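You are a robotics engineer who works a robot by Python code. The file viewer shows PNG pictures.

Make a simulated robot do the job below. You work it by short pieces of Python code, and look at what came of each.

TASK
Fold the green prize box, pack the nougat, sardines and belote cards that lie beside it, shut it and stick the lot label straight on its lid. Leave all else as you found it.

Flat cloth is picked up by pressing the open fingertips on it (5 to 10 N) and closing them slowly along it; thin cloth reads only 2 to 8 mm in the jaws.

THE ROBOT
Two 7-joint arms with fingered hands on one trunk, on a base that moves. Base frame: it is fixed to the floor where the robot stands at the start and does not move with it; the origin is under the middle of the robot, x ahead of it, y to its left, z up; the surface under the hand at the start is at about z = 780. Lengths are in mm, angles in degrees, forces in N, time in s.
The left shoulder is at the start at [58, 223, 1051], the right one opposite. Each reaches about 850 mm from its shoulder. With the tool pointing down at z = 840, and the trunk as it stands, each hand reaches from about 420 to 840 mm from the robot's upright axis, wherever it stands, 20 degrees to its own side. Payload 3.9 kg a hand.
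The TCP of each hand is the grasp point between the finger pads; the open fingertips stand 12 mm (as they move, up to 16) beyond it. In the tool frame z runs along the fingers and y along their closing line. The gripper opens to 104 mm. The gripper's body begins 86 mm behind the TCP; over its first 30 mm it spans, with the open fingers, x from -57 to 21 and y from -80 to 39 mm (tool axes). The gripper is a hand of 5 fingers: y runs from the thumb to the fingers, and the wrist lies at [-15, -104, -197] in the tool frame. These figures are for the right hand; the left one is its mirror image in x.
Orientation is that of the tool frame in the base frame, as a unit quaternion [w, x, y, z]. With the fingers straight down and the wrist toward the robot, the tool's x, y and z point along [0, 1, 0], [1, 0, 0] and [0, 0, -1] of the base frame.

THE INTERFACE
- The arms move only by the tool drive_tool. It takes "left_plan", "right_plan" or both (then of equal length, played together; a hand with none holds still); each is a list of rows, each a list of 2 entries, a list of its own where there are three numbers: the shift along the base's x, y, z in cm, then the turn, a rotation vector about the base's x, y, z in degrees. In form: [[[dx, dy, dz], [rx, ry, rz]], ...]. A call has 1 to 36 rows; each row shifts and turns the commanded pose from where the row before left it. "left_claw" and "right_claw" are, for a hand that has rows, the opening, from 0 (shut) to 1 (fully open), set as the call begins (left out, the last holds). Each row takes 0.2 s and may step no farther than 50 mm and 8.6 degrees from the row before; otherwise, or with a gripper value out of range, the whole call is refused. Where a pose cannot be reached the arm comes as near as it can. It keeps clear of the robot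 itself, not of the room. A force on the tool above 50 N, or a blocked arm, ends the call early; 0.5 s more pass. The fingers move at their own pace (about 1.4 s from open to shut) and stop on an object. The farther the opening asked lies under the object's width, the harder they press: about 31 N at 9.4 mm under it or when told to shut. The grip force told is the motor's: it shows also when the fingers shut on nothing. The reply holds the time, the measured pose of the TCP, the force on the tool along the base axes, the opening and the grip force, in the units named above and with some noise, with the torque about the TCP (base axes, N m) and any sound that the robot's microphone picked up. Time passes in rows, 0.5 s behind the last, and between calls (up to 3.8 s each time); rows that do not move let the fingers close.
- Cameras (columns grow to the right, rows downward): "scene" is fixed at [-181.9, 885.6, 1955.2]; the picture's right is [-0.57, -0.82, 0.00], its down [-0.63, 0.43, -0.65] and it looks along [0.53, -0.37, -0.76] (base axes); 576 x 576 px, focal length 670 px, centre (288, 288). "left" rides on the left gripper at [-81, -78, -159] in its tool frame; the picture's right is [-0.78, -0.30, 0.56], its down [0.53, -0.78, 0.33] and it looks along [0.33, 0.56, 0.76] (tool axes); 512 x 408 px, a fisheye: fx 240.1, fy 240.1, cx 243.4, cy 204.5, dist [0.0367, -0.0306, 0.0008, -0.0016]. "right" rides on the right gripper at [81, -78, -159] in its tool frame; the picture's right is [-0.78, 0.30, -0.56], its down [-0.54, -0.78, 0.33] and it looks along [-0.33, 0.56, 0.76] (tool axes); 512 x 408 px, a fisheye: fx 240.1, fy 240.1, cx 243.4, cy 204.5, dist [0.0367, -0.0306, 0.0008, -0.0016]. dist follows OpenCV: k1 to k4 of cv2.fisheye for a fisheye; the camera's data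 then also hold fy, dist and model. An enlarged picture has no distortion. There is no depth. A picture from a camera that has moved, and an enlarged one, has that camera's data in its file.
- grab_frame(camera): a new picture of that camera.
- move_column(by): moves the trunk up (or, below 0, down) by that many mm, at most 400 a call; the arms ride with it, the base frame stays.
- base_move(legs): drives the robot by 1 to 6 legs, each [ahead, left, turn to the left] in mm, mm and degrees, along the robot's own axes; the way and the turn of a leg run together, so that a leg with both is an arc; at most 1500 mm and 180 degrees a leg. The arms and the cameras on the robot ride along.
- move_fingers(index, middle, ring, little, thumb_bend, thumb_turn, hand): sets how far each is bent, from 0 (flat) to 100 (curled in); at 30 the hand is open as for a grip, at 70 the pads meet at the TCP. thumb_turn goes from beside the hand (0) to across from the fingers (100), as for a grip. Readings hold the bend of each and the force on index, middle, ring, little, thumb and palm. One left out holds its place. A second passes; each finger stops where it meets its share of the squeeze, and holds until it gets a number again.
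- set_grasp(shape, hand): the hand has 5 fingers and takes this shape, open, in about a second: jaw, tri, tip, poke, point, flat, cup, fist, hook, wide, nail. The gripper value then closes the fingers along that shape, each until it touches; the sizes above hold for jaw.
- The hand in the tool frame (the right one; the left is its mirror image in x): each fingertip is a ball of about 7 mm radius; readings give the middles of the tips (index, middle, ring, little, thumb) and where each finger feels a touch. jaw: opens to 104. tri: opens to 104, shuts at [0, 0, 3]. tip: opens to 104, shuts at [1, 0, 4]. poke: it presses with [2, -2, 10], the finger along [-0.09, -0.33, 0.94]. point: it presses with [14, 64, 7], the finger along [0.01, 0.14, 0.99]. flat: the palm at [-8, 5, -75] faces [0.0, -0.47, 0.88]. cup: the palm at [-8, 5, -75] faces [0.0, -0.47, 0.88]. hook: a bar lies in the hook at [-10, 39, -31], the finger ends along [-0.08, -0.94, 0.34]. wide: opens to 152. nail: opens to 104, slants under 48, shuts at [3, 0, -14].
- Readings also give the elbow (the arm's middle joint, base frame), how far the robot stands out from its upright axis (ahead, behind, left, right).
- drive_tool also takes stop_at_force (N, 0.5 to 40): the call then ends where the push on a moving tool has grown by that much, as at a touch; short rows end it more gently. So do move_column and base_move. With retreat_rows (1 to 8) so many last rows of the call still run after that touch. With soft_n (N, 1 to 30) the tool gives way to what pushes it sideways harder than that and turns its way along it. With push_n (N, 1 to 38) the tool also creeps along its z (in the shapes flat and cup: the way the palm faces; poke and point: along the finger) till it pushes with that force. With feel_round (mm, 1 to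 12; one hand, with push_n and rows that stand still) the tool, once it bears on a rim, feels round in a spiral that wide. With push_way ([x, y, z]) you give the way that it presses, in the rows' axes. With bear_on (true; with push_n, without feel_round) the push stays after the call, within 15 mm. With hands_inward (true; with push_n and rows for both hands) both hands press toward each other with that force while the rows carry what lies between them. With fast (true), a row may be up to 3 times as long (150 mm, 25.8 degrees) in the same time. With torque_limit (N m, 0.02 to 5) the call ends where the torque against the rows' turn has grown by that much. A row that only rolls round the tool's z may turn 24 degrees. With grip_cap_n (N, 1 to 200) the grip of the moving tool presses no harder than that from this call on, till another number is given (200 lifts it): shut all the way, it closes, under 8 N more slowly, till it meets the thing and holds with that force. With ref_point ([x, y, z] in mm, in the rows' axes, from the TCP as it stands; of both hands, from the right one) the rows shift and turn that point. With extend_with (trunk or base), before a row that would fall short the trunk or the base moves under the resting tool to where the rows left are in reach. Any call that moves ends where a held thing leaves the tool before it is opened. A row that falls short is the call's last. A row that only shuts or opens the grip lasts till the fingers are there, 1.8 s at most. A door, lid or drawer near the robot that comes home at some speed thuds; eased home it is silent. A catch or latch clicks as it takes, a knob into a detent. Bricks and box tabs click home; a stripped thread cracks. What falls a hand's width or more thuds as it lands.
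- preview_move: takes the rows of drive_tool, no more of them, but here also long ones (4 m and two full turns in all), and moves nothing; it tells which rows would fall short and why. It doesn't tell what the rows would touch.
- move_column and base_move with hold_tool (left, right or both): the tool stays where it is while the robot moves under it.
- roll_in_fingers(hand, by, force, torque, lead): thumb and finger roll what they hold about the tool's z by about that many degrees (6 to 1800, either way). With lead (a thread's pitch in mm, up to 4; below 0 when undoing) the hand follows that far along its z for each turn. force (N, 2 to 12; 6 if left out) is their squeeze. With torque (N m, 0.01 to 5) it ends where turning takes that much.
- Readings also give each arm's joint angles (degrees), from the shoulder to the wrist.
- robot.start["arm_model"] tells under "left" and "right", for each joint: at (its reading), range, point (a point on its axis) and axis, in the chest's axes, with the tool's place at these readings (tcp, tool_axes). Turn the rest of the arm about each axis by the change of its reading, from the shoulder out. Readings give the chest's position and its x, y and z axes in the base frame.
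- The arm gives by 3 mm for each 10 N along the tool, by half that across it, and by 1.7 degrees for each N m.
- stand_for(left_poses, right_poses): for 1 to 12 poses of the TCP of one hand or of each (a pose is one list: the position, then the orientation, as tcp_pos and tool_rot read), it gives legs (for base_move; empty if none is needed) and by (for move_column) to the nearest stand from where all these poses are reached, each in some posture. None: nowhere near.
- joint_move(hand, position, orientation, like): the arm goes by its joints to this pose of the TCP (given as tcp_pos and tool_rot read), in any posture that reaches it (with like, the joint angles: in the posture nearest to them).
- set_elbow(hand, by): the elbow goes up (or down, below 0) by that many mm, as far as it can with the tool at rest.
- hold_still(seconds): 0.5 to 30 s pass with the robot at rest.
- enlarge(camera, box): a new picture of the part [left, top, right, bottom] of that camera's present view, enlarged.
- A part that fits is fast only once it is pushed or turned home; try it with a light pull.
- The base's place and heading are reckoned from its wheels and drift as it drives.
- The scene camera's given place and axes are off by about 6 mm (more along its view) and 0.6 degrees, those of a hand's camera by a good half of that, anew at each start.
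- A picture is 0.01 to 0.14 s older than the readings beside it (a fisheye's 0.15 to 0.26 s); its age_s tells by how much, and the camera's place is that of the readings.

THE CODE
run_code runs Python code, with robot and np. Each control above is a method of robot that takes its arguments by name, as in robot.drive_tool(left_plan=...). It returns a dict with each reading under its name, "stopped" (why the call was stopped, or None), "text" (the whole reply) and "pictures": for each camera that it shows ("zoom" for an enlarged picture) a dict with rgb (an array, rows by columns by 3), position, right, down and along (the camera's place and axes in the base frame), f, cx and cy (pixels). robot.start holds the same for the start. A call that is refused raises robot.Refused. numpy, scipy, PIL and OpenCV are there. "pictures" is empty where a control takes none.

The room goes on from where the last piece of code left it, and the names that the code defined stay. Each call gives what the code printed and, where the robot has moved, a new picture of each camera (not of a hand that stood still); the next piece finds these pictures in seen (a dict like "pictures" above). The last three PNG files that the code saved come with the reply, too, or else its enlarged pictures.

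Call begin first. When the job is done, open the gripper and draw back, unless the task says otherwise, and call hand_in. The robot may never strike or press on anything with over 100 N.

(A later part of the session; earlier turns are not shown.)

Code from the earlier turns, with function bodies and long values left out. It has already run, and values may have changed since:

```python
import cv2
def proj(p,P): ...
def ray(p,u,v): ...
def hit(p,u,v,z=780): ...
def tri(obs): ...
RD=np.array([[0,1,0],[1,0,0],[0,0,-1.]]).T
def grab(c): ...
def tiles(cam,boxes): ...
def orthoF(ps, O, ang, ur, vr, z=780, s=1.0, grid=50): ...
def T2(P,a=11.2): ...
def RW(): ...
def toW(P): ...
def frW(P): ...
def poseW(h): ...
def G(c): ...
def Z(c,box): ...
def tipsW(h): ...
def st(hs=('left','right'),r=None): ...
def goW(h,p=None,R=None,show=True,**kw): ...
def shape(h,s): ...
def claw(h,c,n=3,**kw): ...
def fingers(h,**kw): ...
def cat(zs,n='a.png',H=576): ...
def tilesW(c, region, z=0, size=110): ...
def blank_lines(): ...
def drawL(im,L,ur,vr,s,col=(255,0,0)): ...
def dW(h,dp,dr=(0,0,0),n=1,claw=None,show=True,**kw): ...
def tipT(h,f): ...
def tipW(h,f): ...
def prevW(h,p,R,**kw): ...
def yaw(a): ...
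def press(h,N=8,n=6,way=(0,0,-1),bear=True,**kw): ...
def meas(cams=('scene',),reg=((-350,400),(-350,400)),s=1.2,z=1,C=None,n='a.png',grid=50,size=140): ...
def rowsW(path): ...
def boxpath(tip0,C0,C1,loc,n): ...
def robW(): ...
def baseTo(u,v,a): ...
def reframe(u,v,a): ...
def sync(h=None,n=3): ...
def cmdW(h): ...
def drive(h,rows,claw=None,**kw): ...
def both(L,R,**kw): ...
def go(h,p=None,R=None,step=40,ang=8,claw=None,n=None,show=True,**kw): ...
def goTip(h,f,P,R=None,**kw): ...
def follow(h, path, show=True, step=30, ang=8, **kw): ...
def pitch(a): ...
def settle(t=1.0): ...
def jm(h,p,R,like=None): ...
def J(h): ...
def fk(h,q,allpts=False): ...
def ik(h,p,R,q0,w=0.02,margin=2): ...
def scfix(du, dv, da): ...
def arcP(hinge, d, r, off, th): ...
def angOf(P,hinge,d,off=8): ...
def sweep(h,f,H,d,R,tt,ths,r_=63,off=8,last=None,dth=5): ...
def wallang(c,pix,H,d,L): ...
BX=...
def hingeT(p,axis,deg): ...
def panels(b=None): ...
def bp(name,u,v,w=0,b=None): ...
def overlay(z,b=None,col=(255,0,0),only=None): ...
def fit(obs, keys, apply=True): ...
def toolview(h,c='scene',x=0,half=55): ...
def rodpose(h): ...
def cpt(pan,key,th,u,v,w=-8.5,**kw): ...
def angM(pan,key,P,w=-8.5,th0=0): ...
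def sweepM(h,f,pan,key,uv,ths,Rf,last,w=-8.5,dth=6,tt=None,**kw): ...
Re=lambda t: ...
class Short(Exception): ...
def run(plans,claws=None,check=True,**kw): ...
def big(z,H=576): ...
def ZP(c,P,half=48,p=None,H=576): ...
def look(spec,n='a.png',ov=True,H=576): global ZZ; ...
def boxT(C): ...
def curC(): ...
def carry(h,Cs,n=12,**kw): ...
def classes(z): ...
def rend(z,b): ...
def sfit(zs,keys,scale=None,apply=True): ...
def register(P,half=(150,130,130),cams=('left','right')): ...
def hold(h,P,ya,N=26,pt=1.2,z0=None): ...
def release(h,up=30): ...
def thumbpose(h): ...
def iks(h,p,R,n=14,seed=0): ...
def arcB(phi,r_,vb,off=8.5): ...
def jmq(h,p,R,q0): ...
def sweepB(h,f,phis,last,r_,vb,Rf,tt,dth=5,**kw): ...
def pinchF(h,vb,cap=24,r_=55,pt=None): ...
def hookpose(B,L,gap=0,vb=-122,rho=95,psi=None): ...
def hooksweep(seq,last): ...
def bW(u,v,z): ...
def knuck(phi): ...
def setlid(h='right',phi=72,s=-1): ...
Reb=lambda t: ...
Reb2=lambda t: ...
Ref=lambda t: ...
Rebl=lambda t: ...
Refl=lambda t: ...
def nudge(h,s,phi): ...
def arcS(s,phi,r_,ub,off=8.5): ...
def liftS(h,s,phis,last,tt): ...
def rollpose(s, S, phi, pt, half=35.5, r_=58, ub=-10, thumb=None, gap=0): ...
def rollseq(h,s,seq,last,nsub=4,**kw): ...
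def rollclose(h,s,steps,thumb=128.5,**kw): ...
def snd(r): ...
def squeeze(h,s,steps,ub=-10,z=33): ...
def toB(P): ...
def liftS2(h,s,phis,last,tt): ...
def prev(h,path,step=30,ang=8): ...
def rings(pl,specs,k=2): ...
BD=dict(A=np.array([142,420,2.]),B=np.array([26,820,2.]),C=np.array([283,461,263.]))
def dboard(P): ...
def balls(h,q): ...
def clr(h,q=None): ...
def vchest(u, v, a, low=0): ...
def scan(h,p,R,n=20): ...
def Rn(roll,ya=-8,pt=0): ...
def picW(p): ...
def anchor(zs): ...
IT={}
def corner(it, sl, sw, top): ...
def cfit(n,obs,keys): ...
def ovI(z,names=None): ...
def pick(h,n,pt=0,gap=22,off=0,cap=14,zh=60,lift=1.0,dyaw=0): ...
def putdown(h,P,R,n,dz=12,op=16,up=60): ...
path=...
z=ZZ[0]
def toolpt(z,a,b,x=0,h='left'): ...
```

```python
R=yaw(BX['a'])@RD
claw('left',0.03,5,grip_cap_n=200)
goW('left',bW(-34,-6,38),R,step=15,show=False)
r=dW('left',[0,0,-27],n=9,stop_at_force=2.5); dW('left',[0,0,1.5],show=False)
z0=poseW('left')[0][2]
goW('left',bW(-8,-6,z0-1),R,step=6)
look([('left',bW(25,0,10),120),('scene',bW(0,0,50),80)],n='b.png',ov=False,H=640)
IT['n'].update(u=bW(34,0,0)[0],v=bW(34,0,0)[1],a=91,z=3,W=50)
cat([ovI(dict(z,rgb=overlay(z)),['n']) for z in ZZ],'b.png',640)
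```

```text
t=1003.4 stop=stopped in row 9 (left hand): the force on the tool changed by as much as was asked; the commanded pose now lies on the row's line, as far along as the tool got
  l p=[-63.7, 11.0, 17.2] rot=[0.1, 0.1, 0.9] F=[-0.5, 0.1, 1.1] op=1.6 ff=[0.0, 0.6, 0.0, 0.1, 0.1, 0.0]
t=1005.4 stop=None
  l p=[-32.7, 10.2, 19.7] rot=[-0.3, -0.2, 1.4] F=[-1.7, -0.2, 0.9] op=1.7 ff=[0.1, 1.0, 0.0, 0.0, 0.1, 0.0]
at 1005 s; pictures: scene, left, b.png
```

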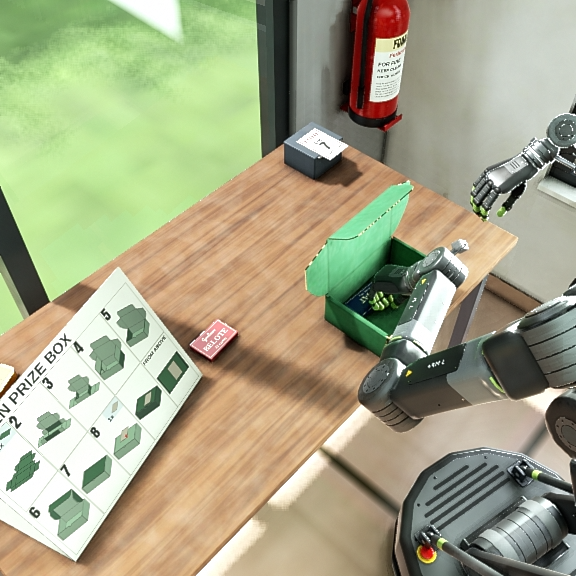

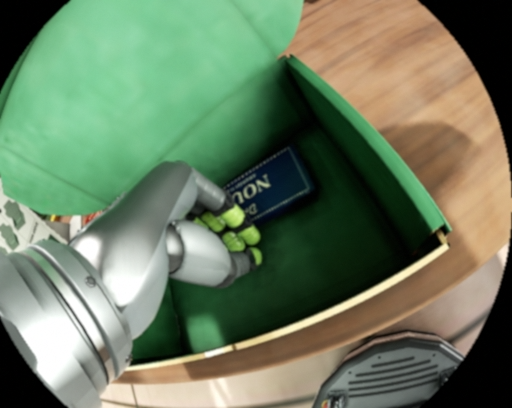

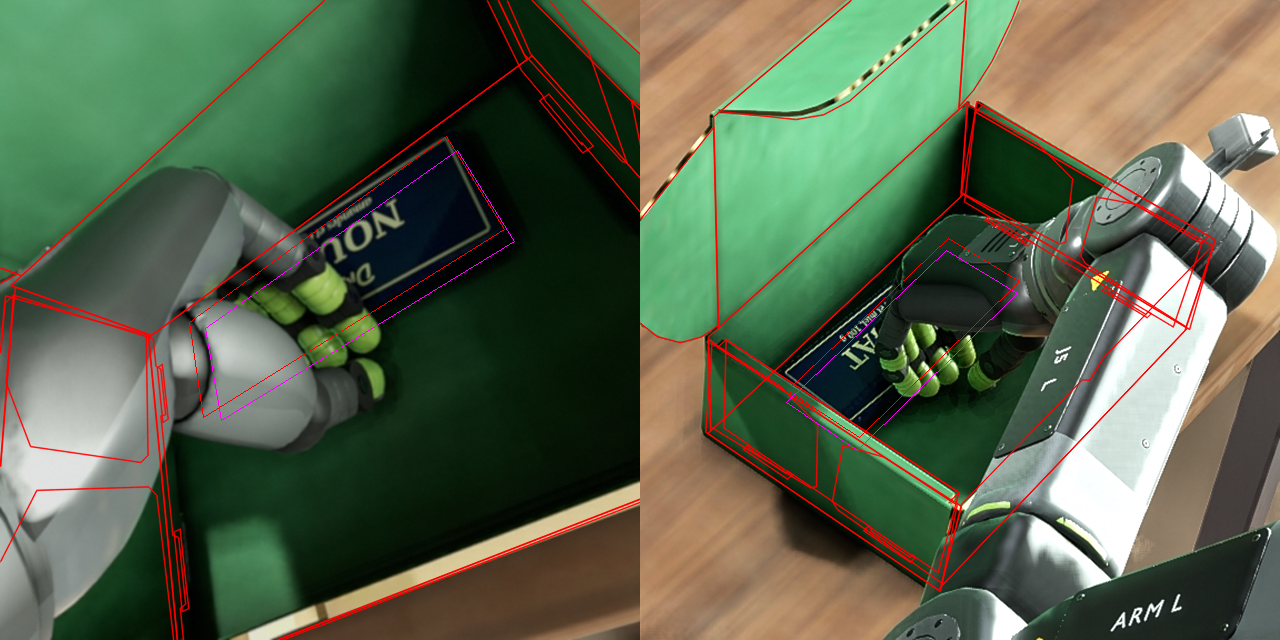

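```python
goW('left',bW(-12,-22,z0-1),R,step=8,show=False)
goW('left',bW(2,-22,z0-1),R,step=3)
goW('left',bW(-10,-22,z0+5),R,step=10,show=False)
goW('left',bW(-25,0,112),R,step=20,show=False)
look([('left',bW(25,0,10),100),('scene',bW(0,0,50),80)],n='b.png',ov=False,H=640)
IT['n'].update(u=bW(50,0,0)[0],v=bW(50,0,0)[1])
cat([ovI(dict(z,rgb=overlay(z)),['n']) for z in ZZ],'b.png',640)
```

```text
t=1007.8 stop=None
  l p=[-23.4, -7.6, 19.5] rot=[-0.3, -0.2, 1.4] F=[-1.4, -0.2, 1.3] op=1.3 ff=[0.0, 1.5, 0.1, 0.0, 0.0, 0.0]
at 1010 s; pictures: scene, left, b.png
```

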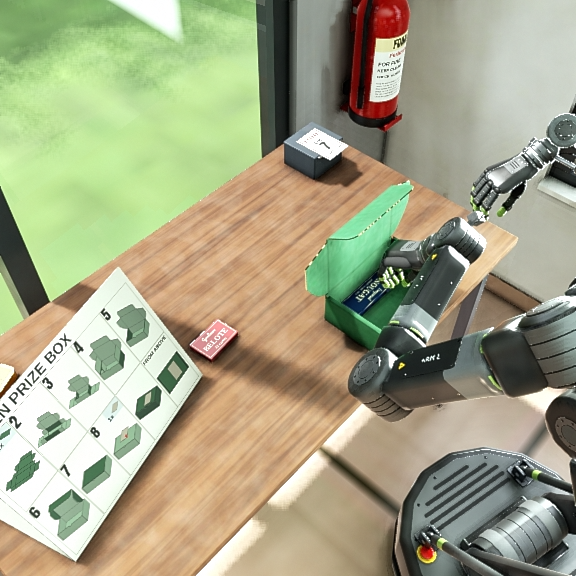

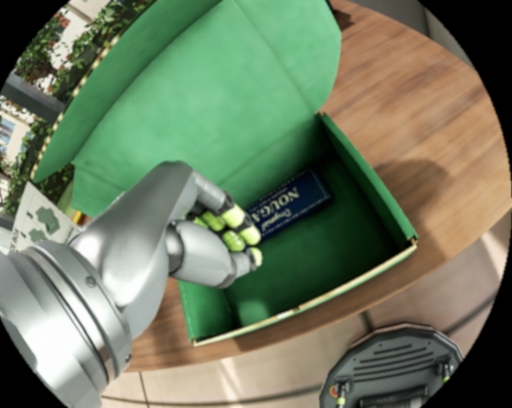

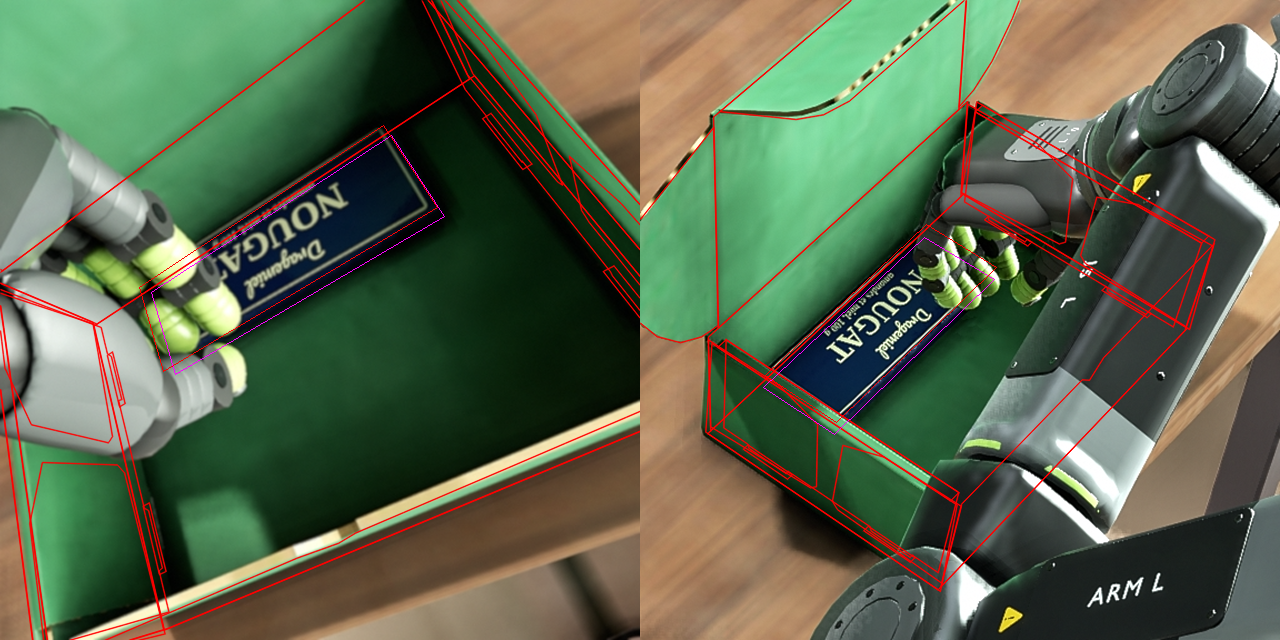

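```python
goW('left',bW(-50,150,150),yaw(-15)@RD,show=False)
goW('left',[-40,330,260],yaw(-5)@RD,show=False)
goW('left',[-20,350,360],yaw(0)@RD,claw=0.78); J('left')
goW('right',[-130,-230,200],yaw(60)@pitch(10)@RD,show=False)
baseTo(-486,40,-73); baseTo(-400,540,-75); sync(n=2); st(); J('left'); print(clr('left'))
look([('left',[100,350,0],150),('right',bW(0,0,100),90)],n='b.png',ov=True)
```

```text
t=1015.2 stop=None
  l p=[-20.5, 348.9, 360.9] rot=[-0.3, -0.1, 0.3] F=[-0.2, 0.5, 0.5] op=82.9 ff=[0.1, 0.0, 0.1, 0.0, 0.1, 0.1]
  j left [31.9, 99.3, -21.5, 125.3, 74.7, -68.8, 50.9] elbow [-349.  566.  533.]
None [-488.7   39.1  -73.9]
None [-391.5  540.4  -75.4]
t=1024.0 stop=None
  l p=[102.0, 285.1, 361.1] rot=[-0.4, -0.1, -60.6] F=[0.7, 0.4, -0.3] op=84.1 ff=[0.0, 0.0, 0.0, 0.0, 0.1, 0.0]
  r p=[-455.3, 96.3, 197.3] rot=[0.2, -10.0, -0.8] F=[0.4, -0.6, 0.4] op=32.1 ff=[0.0, 0.1, 0.1, 0.0, 0.2, 0.0]
  j left [31.8, 99.3, -21.5, 125.3, 74.6, -68.8, 51.0] elbow [133. 676. 528.]
(223.7, 'upper')
at 1024 s; pictures: scene, right, left, b.png
```

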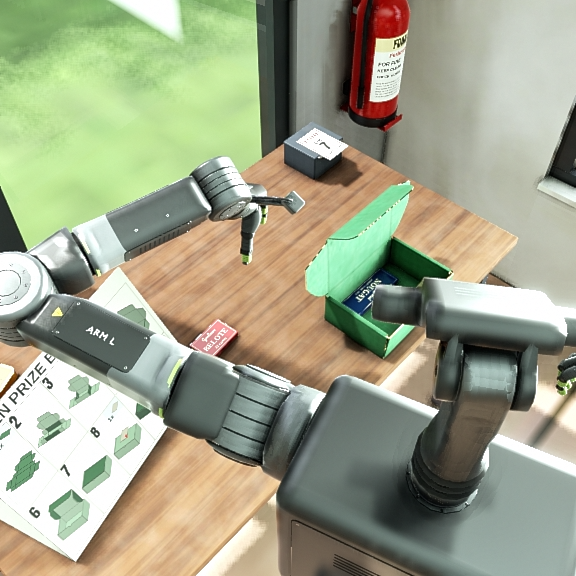

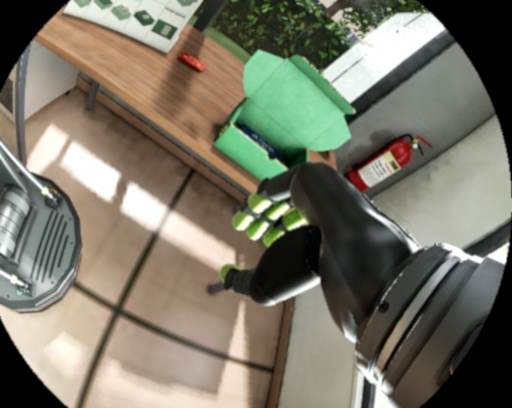

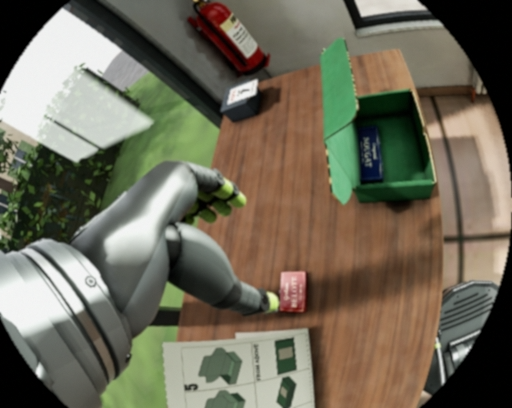

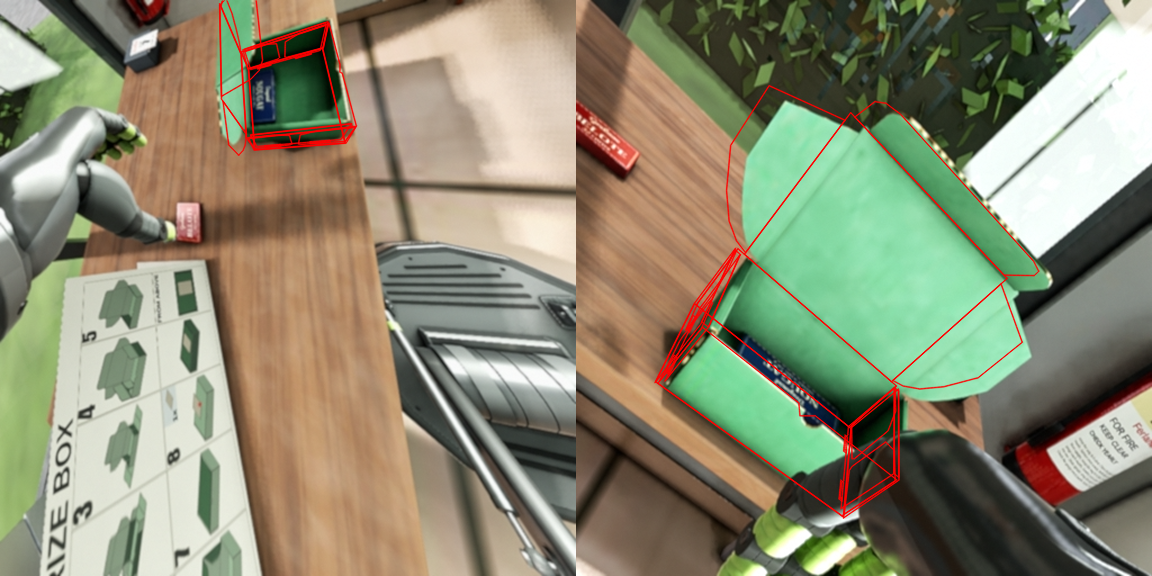

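```python
look([('left',bW(0,0,100),85),('right',bW(0,0,100),85)],n='a.png',ov=True)
anchor(ZZ)
goW('left',[-60,250,350],yaw(-75)@RD,show=False); J('left')
look([('left',[-250,560,0],70),('left',[200,450,100],70)],n='b.png',ov=False,H=800)
z=ZZ[0]; im=np.ascontiguousarray(z['rgb']).copy(); c=robW()
for u,col in ((-132,(255,0,0)),(-182,(255,255,0)),(-232,(0,255,255))):
    cv2.polylines(im,[proj(z,np.array([[u,v,0.] for v in np.linspace(300,930,20)])).astype(np.int32)],False,col,1)
z=ZZ[1]; im2=np.ascontiguousarray(z['rgb']).copy()
cv2.polylines(im2,[proj(z,np.array([BD['B'],BD['A'],BD['C'],BD['C']+BD['B']-BD['A']])).astype(np.int32)],False,(255,0,0),1)
cat([im,im2],'b.png',800)
```

```text
{'u': -25.1, 'v': 1.9, 'a': -1.6} miss 4863.0
reframe [  1.1 -14.4   0. ] -2.58 robot [-417.   536.8  -72.8]
  j left [49.7, 59.5, -26.9, 134.1, 60.8, -101.3, 50.1] elbow [101. 538. 384.]
at 1026 s; pictures: scene, left, a.png, b.png
```

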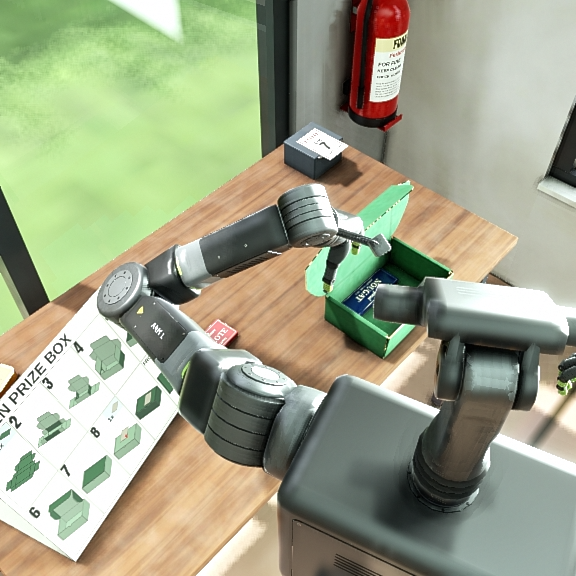

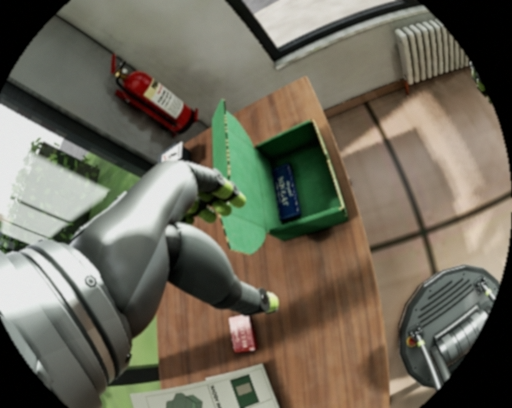

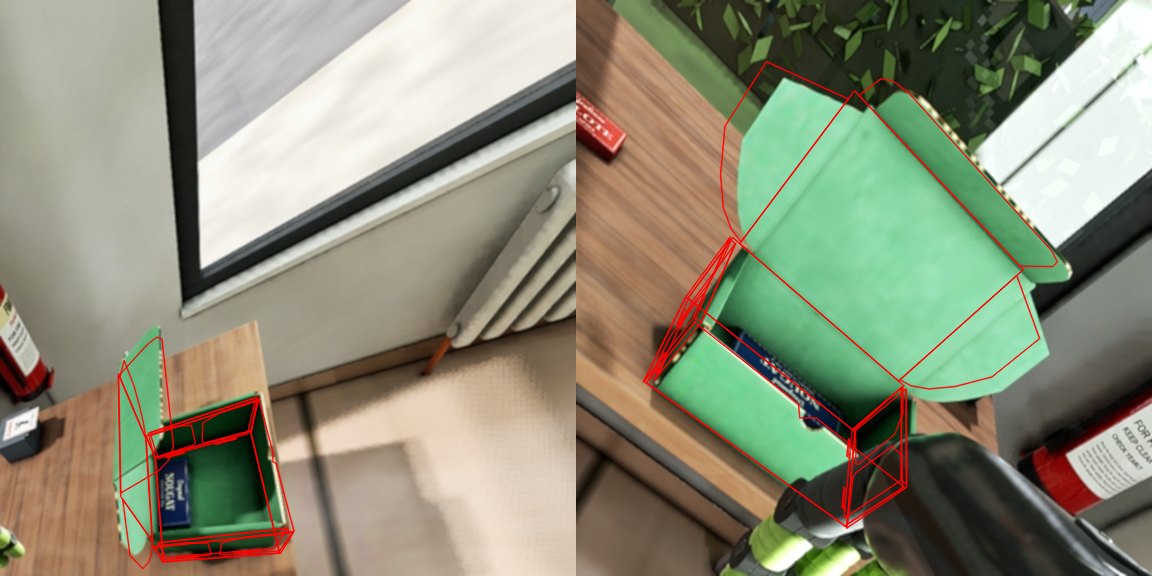

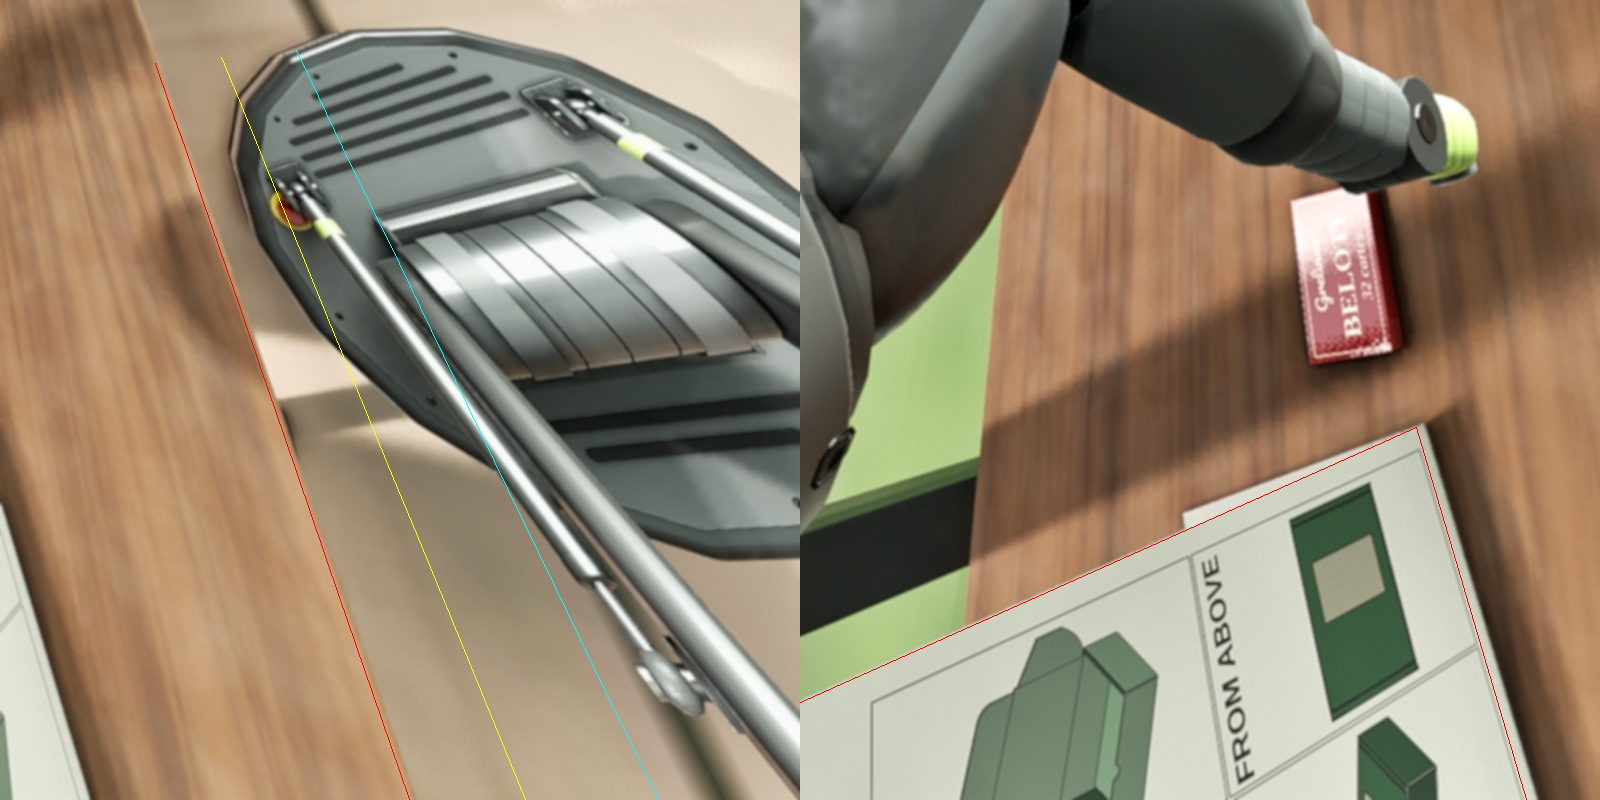

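```python
goW('left',[150,330,380],yaw(-45)@RD,show=False); J('left'); print(clr('left'))
baseTo(-335,545,-73); sync(n=2); J('left'); print(clr('left'))
it=IT['s']; Rs=yaw(it['a']-90)@pitch(-8)@RD
path=[([330,450,380],yaw(-15)@RD),([420,650,360],yaw(15)@pitch(-5)@RD),([432,722,330],Rs)]
print(prev('left',path))
for p_,R_ in path:
    goW('left',p_,R_,show=False); J('left'); print(clr('left'))
```

```text
j left [32.0, 104.9, -21.3, 117.8, 77.6, -70.8, 53.6] elbow [ 92. 711. 548.]
(210.3, 'hand')
None [-335.1  547.8  -73. ]
  j left [32.1, 104.9, -21.3, 117.9, 77.7, -70.8, 53.6] elbow [174. 717. 552.]
(177.6, 'hand')
ok
  j left [40.4, 121.0, -42.5, 112.0, 78.4, -66.0, 67.0] elbow [127. 773. 606.]
(147.7, 'hand')
  j left [47.7, 130.0, -65.6, 91.9, 87.1, -62.5, 62.8] elbow [ 87. 811. 614.]
(206.5, 'hand')
  j left [51.2, 130.3, -75.6, 84.6, 90.0, -60.6, 62.0] elbow [ 84. 823. 603.]
(211.3, 'hand')
at 1036 s; pictures: scene, right, left
```

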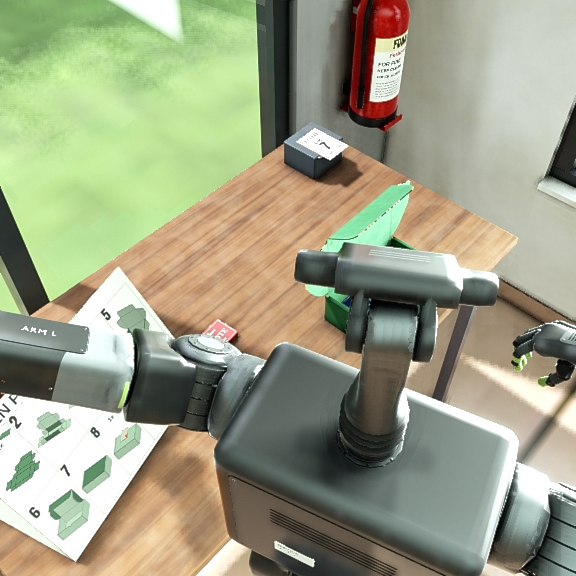

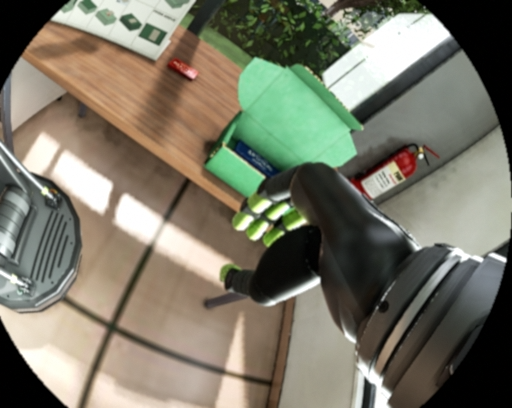

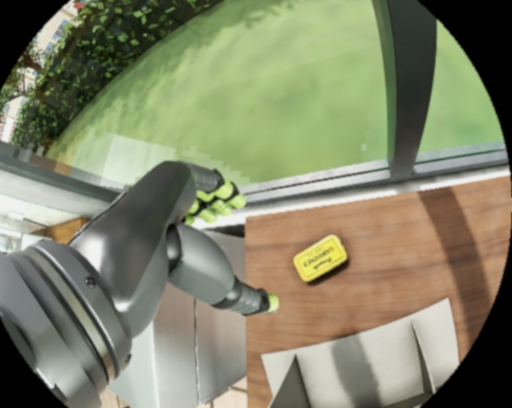

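```python
look([('left',[435,724,10],40),('left',[260,680,130],130)],n='a.png',ov=False); zA=ZZ[0]
for z_ in (260,190,130):
    goW('left',[432,722,z_],Rs,show=False); J('left'); print(z_,clr('left'))
look([('left',[435,724,10],60),('right',[230,650,270],50),('scene',[230,650,300],110)],n='b.png',ov=False,H=640)
cat([ovI(ZZ[0],['s']),ZZ[1],ZZ[2]],'b.png',640)
```

```text
j left [53.3, 126.5, -85.8, 85.7, 85.5, -52.1, 68.1] elbow [ 98. 817. 584.]
260 (175.8, 'hand')
  j left [54.6, 120.8, -96.4, 84.1, 81.0, -43.1, 75.1] elbow [119. 806. 563.]
190 (132.8, 'wrist')
  j left [55.2, 114.3, -105.7, 80.4, 78.0, -35.2, 81.7] elbow [139. 786. 537.]
130 (95.3, 'wrist')
at 1039 s; pictures: scene, left, a.png, b.png
```

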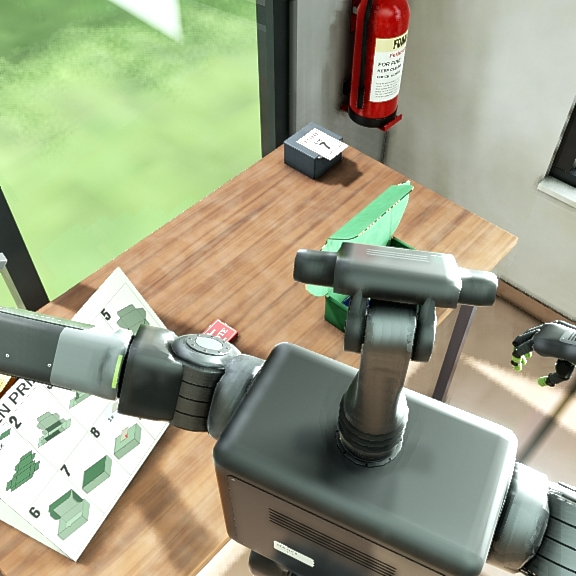

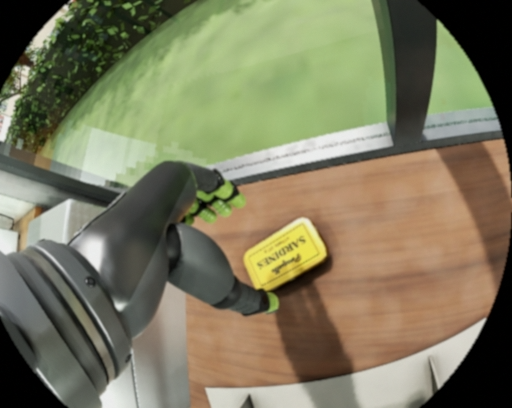

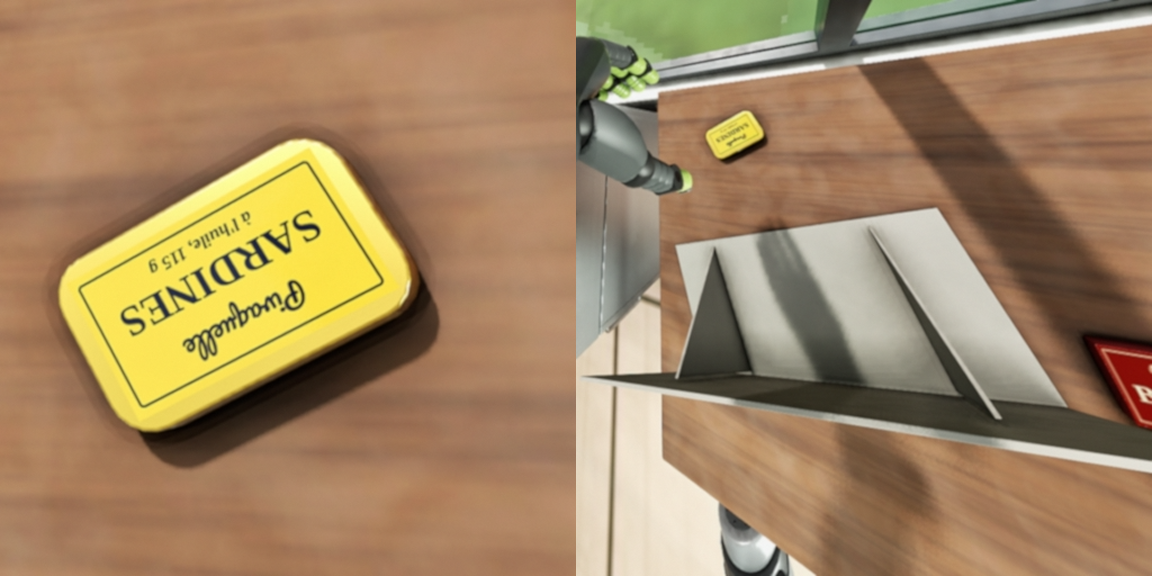

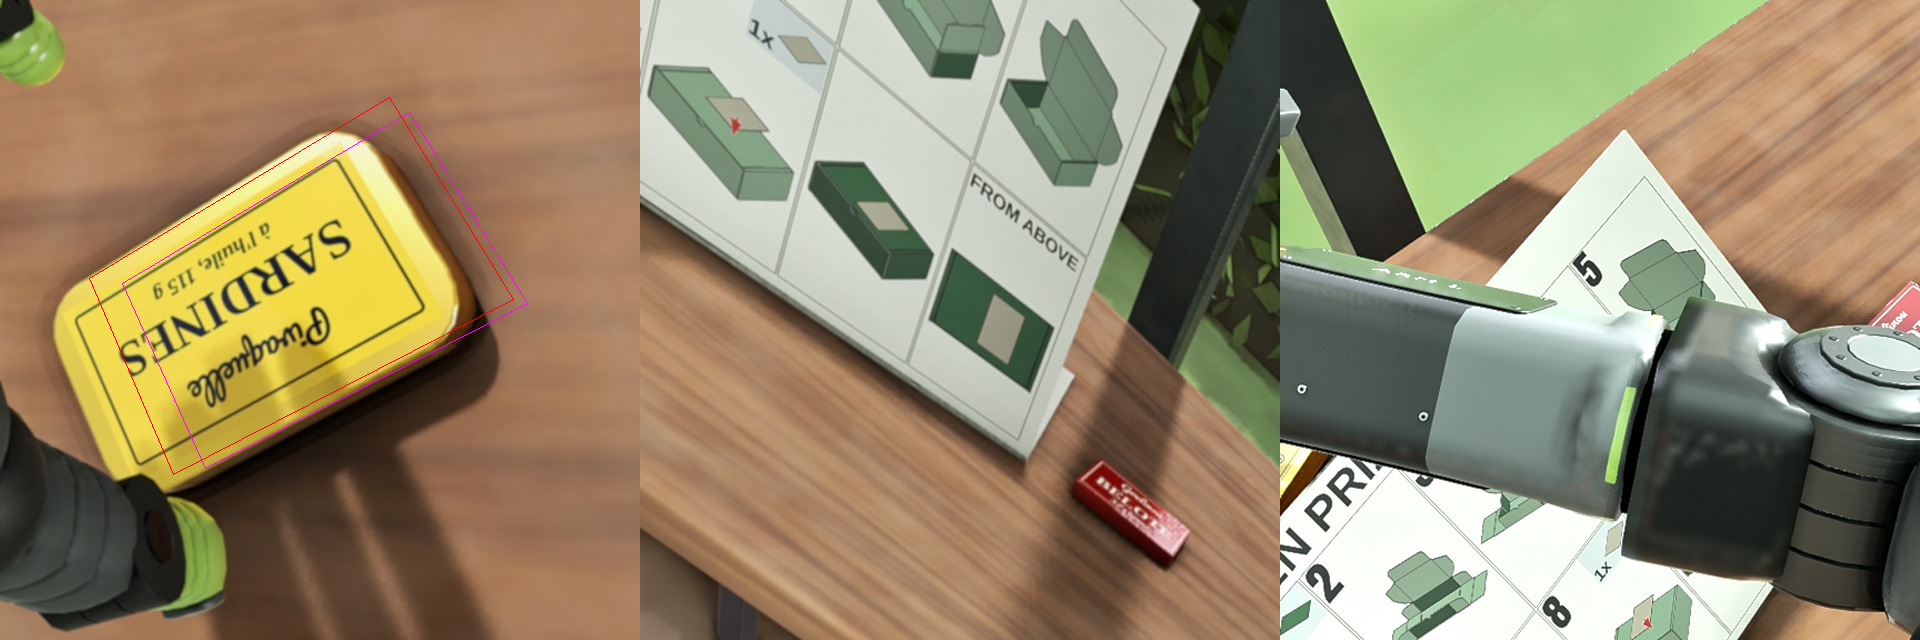

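```python
zB=ZZ[0]
Q=[tri([(zA,*a),(zB,*b)])[0] for a,b in zip([(307,161),(383,283),(141,407),(79,294)],[(338,160),(423,316),(138,464),(76,317)])]; print(np.round(Q,1))
Hh=23
Q=np.array([hit(zB,*b,Hh) for b in [(338,160),(423,316),(138,464),(76,317)]]); c=Q.mean(0); d=(Q[2]+Q[3]-Q[0]-Q[1]); a=np.degrees(np.arctan2(d[1],d[0])); print(c,a)
el=d/np.linalg.norm(d); ew=np.array([el[1],-el[0],0])
print([(round((hit(zB,*b,Hh)-c)@el,1),round((hit(zB,*b,Hh)-c)@ew,1)) for b in [(230,185),(300,417),(425,222),(78,410)]])
IT['s'].update(u=c[0],v=c[1],a=a,L=104,W=62,H=Hh)
Rs=yaw(a-90)@pitch(-6)@RD
for z_ in (80,48):
    goW('left',[c[0],c[1],z_],Rs,step=15,claw=0.82,show=False); J('left'); print(z_,clr('left'))
print(tipsW('left').round(1))
look([('left',c,90),('right',[230,680,300],50)],n='b.png',ov=False,H=640)
cat([ovI(ZZ[0],['s']),ZZ[1]],'b.png',640)
```

```text
[[465.2 704.8  27.4]
 [427.2 686.2  35.2]
 [391.8 764.3  22.6]
 [428.4 781.4  24.2]]
[428.88772992 735.30406839  23.        ] 115.12321248000511
[(np.float64(-14.3), np.float64(30.1)), (np.float64(-3.3), np.float64(-28.6)), (np.float64(-52.7), np.float64(-2.5)), (np.float64(51.9), np.float64(-1.4))]
  j left [54.9, 108.4, -115.9, 76.9, 70.4, -26.2, 94.2] elbow [157. 768. 518.]
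80 (71.4, 'wrist')
  j left [54.9, 103.1, -122.1, 73.0, 68.8, -21.5, 100.4] elbow [172. 748. 502.]
48 (58.3, 'fore')
[[476.6 751.6  39.8]
 [469.4 766.   39.5]
 [462.1 781.1  43.1]
 [456.4 794.6  58.5]
 [382.5 714.8  50.9]]
at 1041 s; pictures: scene, left, b.png
```

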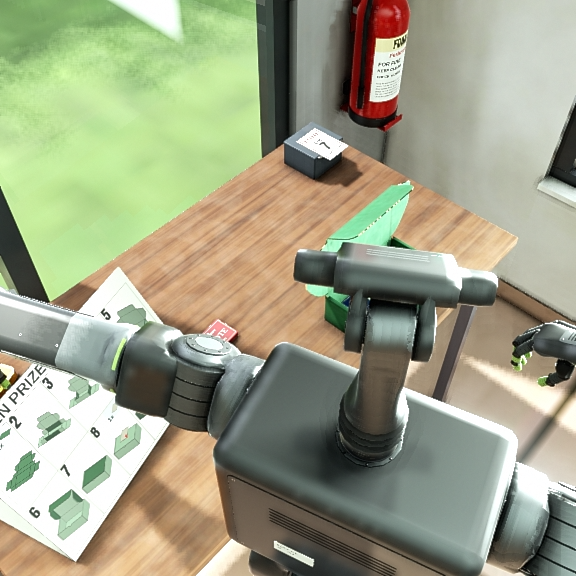

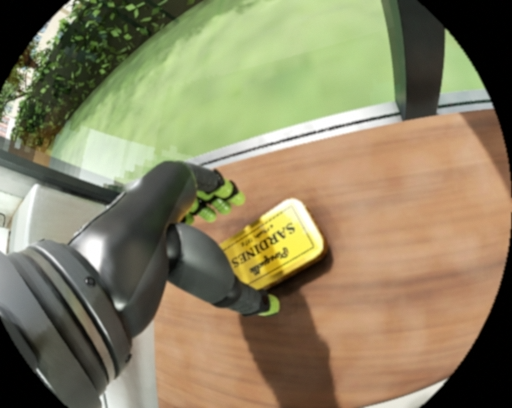

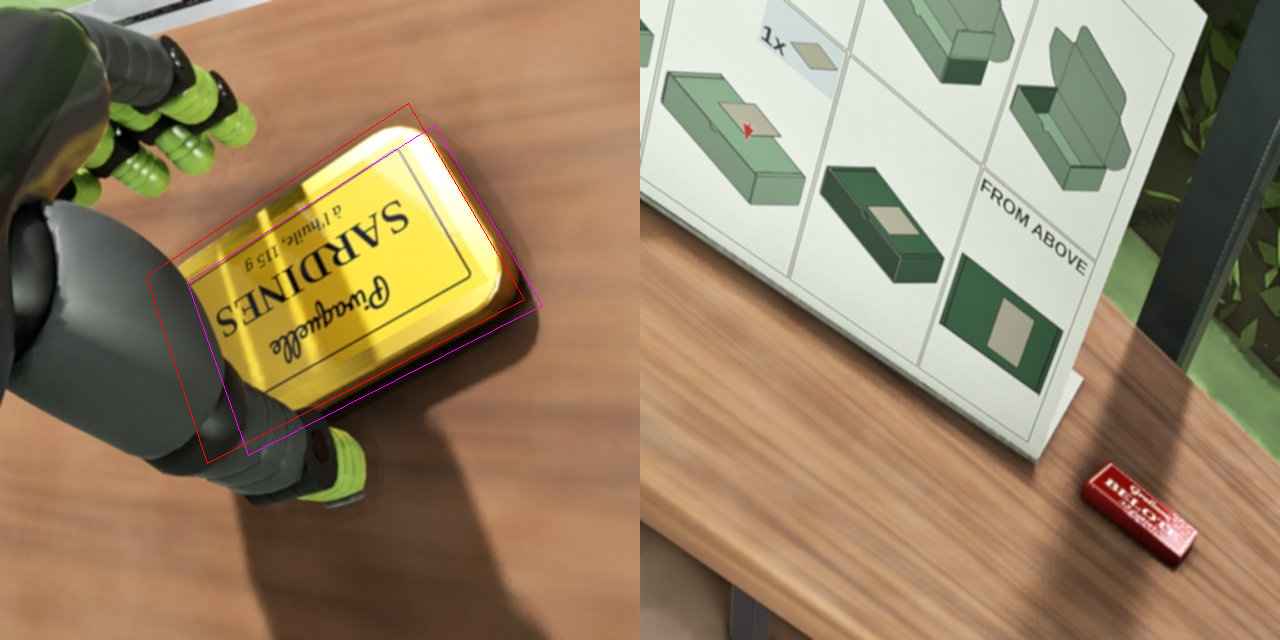

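```python
IT['s']['W']=60
Rs=yaw(a-90)@pitch(-2.5)@RD; Pg=c-3*el
goW('left',[Pg[0],Pg[1],19],Rs,step=8,stop_at_force=3); J('left'); print(clr('left'))
claw('left',0.36,8,grip_cap_n=16); st('left'); print(tipsW('left').round(1))
dW('left',[0,0,30],n=4); print(clr('left'))
look([('left',poseW('left')[0],90)],n='b.png',ov=False,H=640)
```

```text
t=1043.2 stop=None
  l p=[430.6, 733.9, 19.6] rot=[-0.6, 2.7, 24.9] F=[0.8, 0.9, -0.8] op=88.4 ff=[0.0, 0.0, 0.0, 0.1, 0.1, 0.0]
  j left [56.8, 97.6, -130.1, 71.0, 51.7, -19.7, 122.5] elbow [179. 728. 481.]
(36.7, 'fore')
t=1045.8 stop=None
  l p=[430.4, 733.7, 19.6] rot=[-0.5, 2.7, 24.8] F=[-0.6, -0.3, 0.2] op=53.0 ff=[8.1, 5.1, 2.8, 0.0, 15.8, 0.0]
[[462.4 742.2  13.6]
 [455.1 757.4  13.9]
 [448.6 771.9  17.8]
 [438.9 785.2  30.2]
 [397.4 717.4  17.9]]
t=1047.1 stop=None
  l p=[430.4, 734.1, 49.2] rot=[-0.5, 2.7, 24.8] F=[0.6, -0.3, -1.4] op=53.0 ff=[7.9, 5.1, 2.7, 0.0, 15.9, 0.1]
(49.1, 'fore')
at 1047 s; pictures: scene, left, b.png
```

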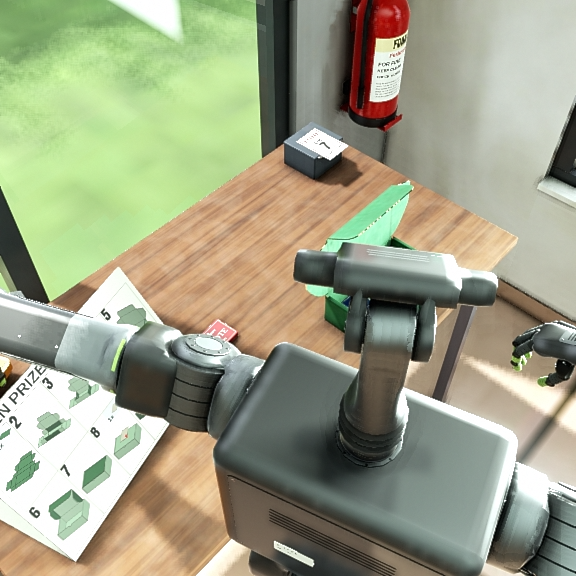

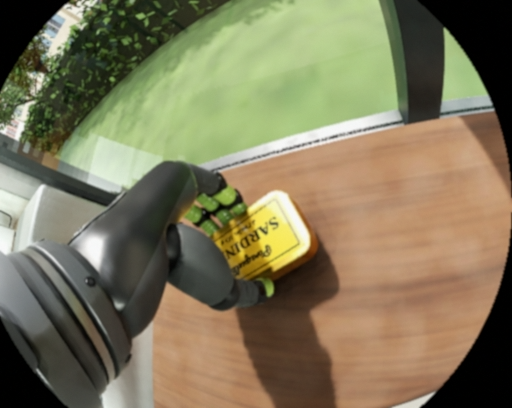

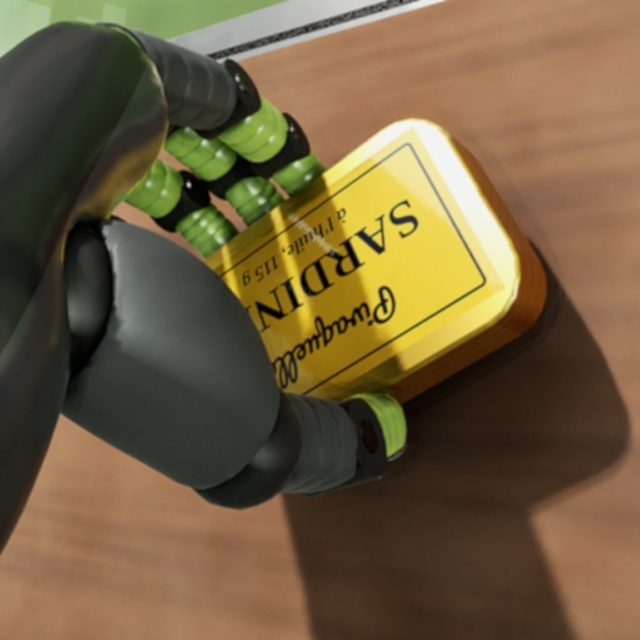

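```python
IT['s']['W']=56
for p_,R_ in [([430,733,130],Rs),([430,733,250],Rs),([428,725,360],Rs),([410,620,380],yaw(12)@RD),([330,450,380],yaw(-15)@RD),([190,330,370],yaw(-48)@RD)]:
    goW('left',p_,R_,step=25,show=False); print(clr('left'),end=' ')
st('left'); J('left')
baseTo(-480,520,-73); baseTo(-490,40,-73); baseTo(-490,40,-15); sync(n=2); st(); J('left')
```

```text
(76.4, 'wrist') (161.8, 'hand') (224.2, 'hand') (204.3, 'hand') (147.8, 'hand') (182.9, 'hand') t=1057.9 stop=None
  l p=[192.9, 329.4, 370.1] rot=[0.0, 0.0, -47.7] F=[0.5, -0.2, -1.6] op=52.0 ff=[7.8, 5.0, 2.2, 0.0, 15.1, 0.0]
  j left [22.3, 113.5, -17.6, 124.9, 79.2, -61.3, 60.9] elbow [154. 718. 602.]
None [-483.5  519.4  -72.7]
None [-496.8   45.2  -73.3]
None [-489.1   40.8  -12.4]
t=1067.4 stop=None
  l p=[-41.8, 396.4, 370.8] rot=[-0.0, -0.2, 12.8] F=[1.0, 0.3, -1.9] op=52.1 ff=[8.1, 5.3, 1.9, 0.0, 15.4, 0.1]
  r p=[-120.1, -214.8, 196.5] rot=[5.5, -8.4, 62.2] F=[-0.1, 0.0, 0.2] op=32.1 ff=[0.0, 0.1, 0.1, 0.0, 0.1, 0.0]
  j left [22.2, 113.4, -17.5, 124.8, 79.3, -61.3, 60.9] elbow [-400.  557.  597.]
at 1067 s; pictures: scene, right, left
```

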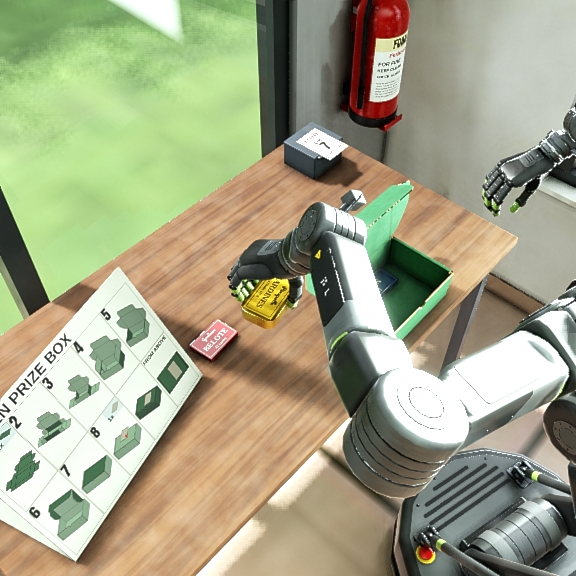

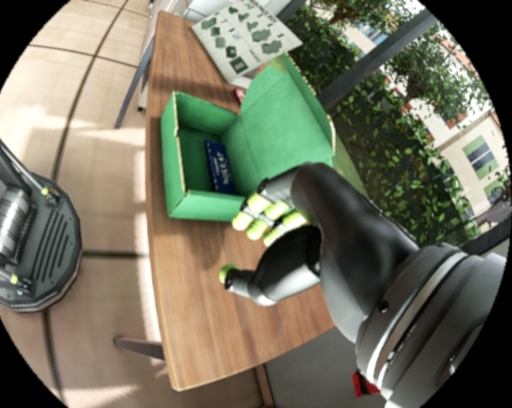

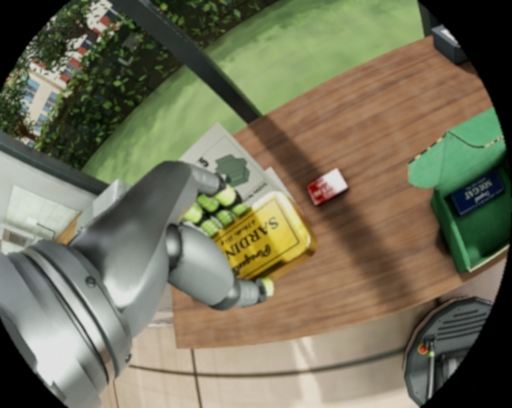

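```python
goW('left',[-50,300,210],yaw(-22)@RD,step=25,show=False); J('left')
look([('left',bW(0,0,100),115),('right',bW(0,0,100),115)],n='a.png',ov=True)
anchor(ZZ)
Rp=yaw(BX['a'])@pitch(-2.5)@RD
path=[(bW(-30,130,130),yaw(-15)@RD),(bW(-16,-3,115),Rp),(bW(-16,-3,90),Rp)]
follow('left',path,step=20); J('left')
goW('left',bW(-16,-3,42),Rp,step=10,stop_at_force=2.0)
look([('right',bW(0,0,70),70),('left',bW(0,0,20),130),('scene',bW(0,0,50),80)],n='b.png',ov=False,H=640)
```

```text
j left [11.4, 90.7, -26.3, 127.9, 57.7, -47.0, 40.5] elbow [-345.  571.  478.]
{'u': -27.1, 'v': 34.5, 'a': 3.5} miss 6318.0
reframe [ 0.5 20.6  0. ] 2.49 robot [-488.2   41.5  -15. ]
t=1074.6 stop=None
  l p=[-44.8, 13.4, 91.1] rot=[0.0, 2.5, 1.0] F=[-0.0, -0.1, -2.2] op=52.1 ff=[7.9, 5.8, 2.0, 0.1, 15.6, 0.1]
  j left [29.8, 19.8, -51.2, 107.7, 4.0, -96.9, 66.2] elbow [-237.  306.  211.]
t=1076.9 stop=None
  l p=[-44.1, 13.0, 42.9] rot=[-0.0, 2.8, 1.0] F=[0.3, -0.2, -0.9] op=52.1 ff=[7.8, 5.8, 2.0, 0.0, 15.5, 0.0]
at 1077 s; pictures: scene, left, a.png, b.png
```

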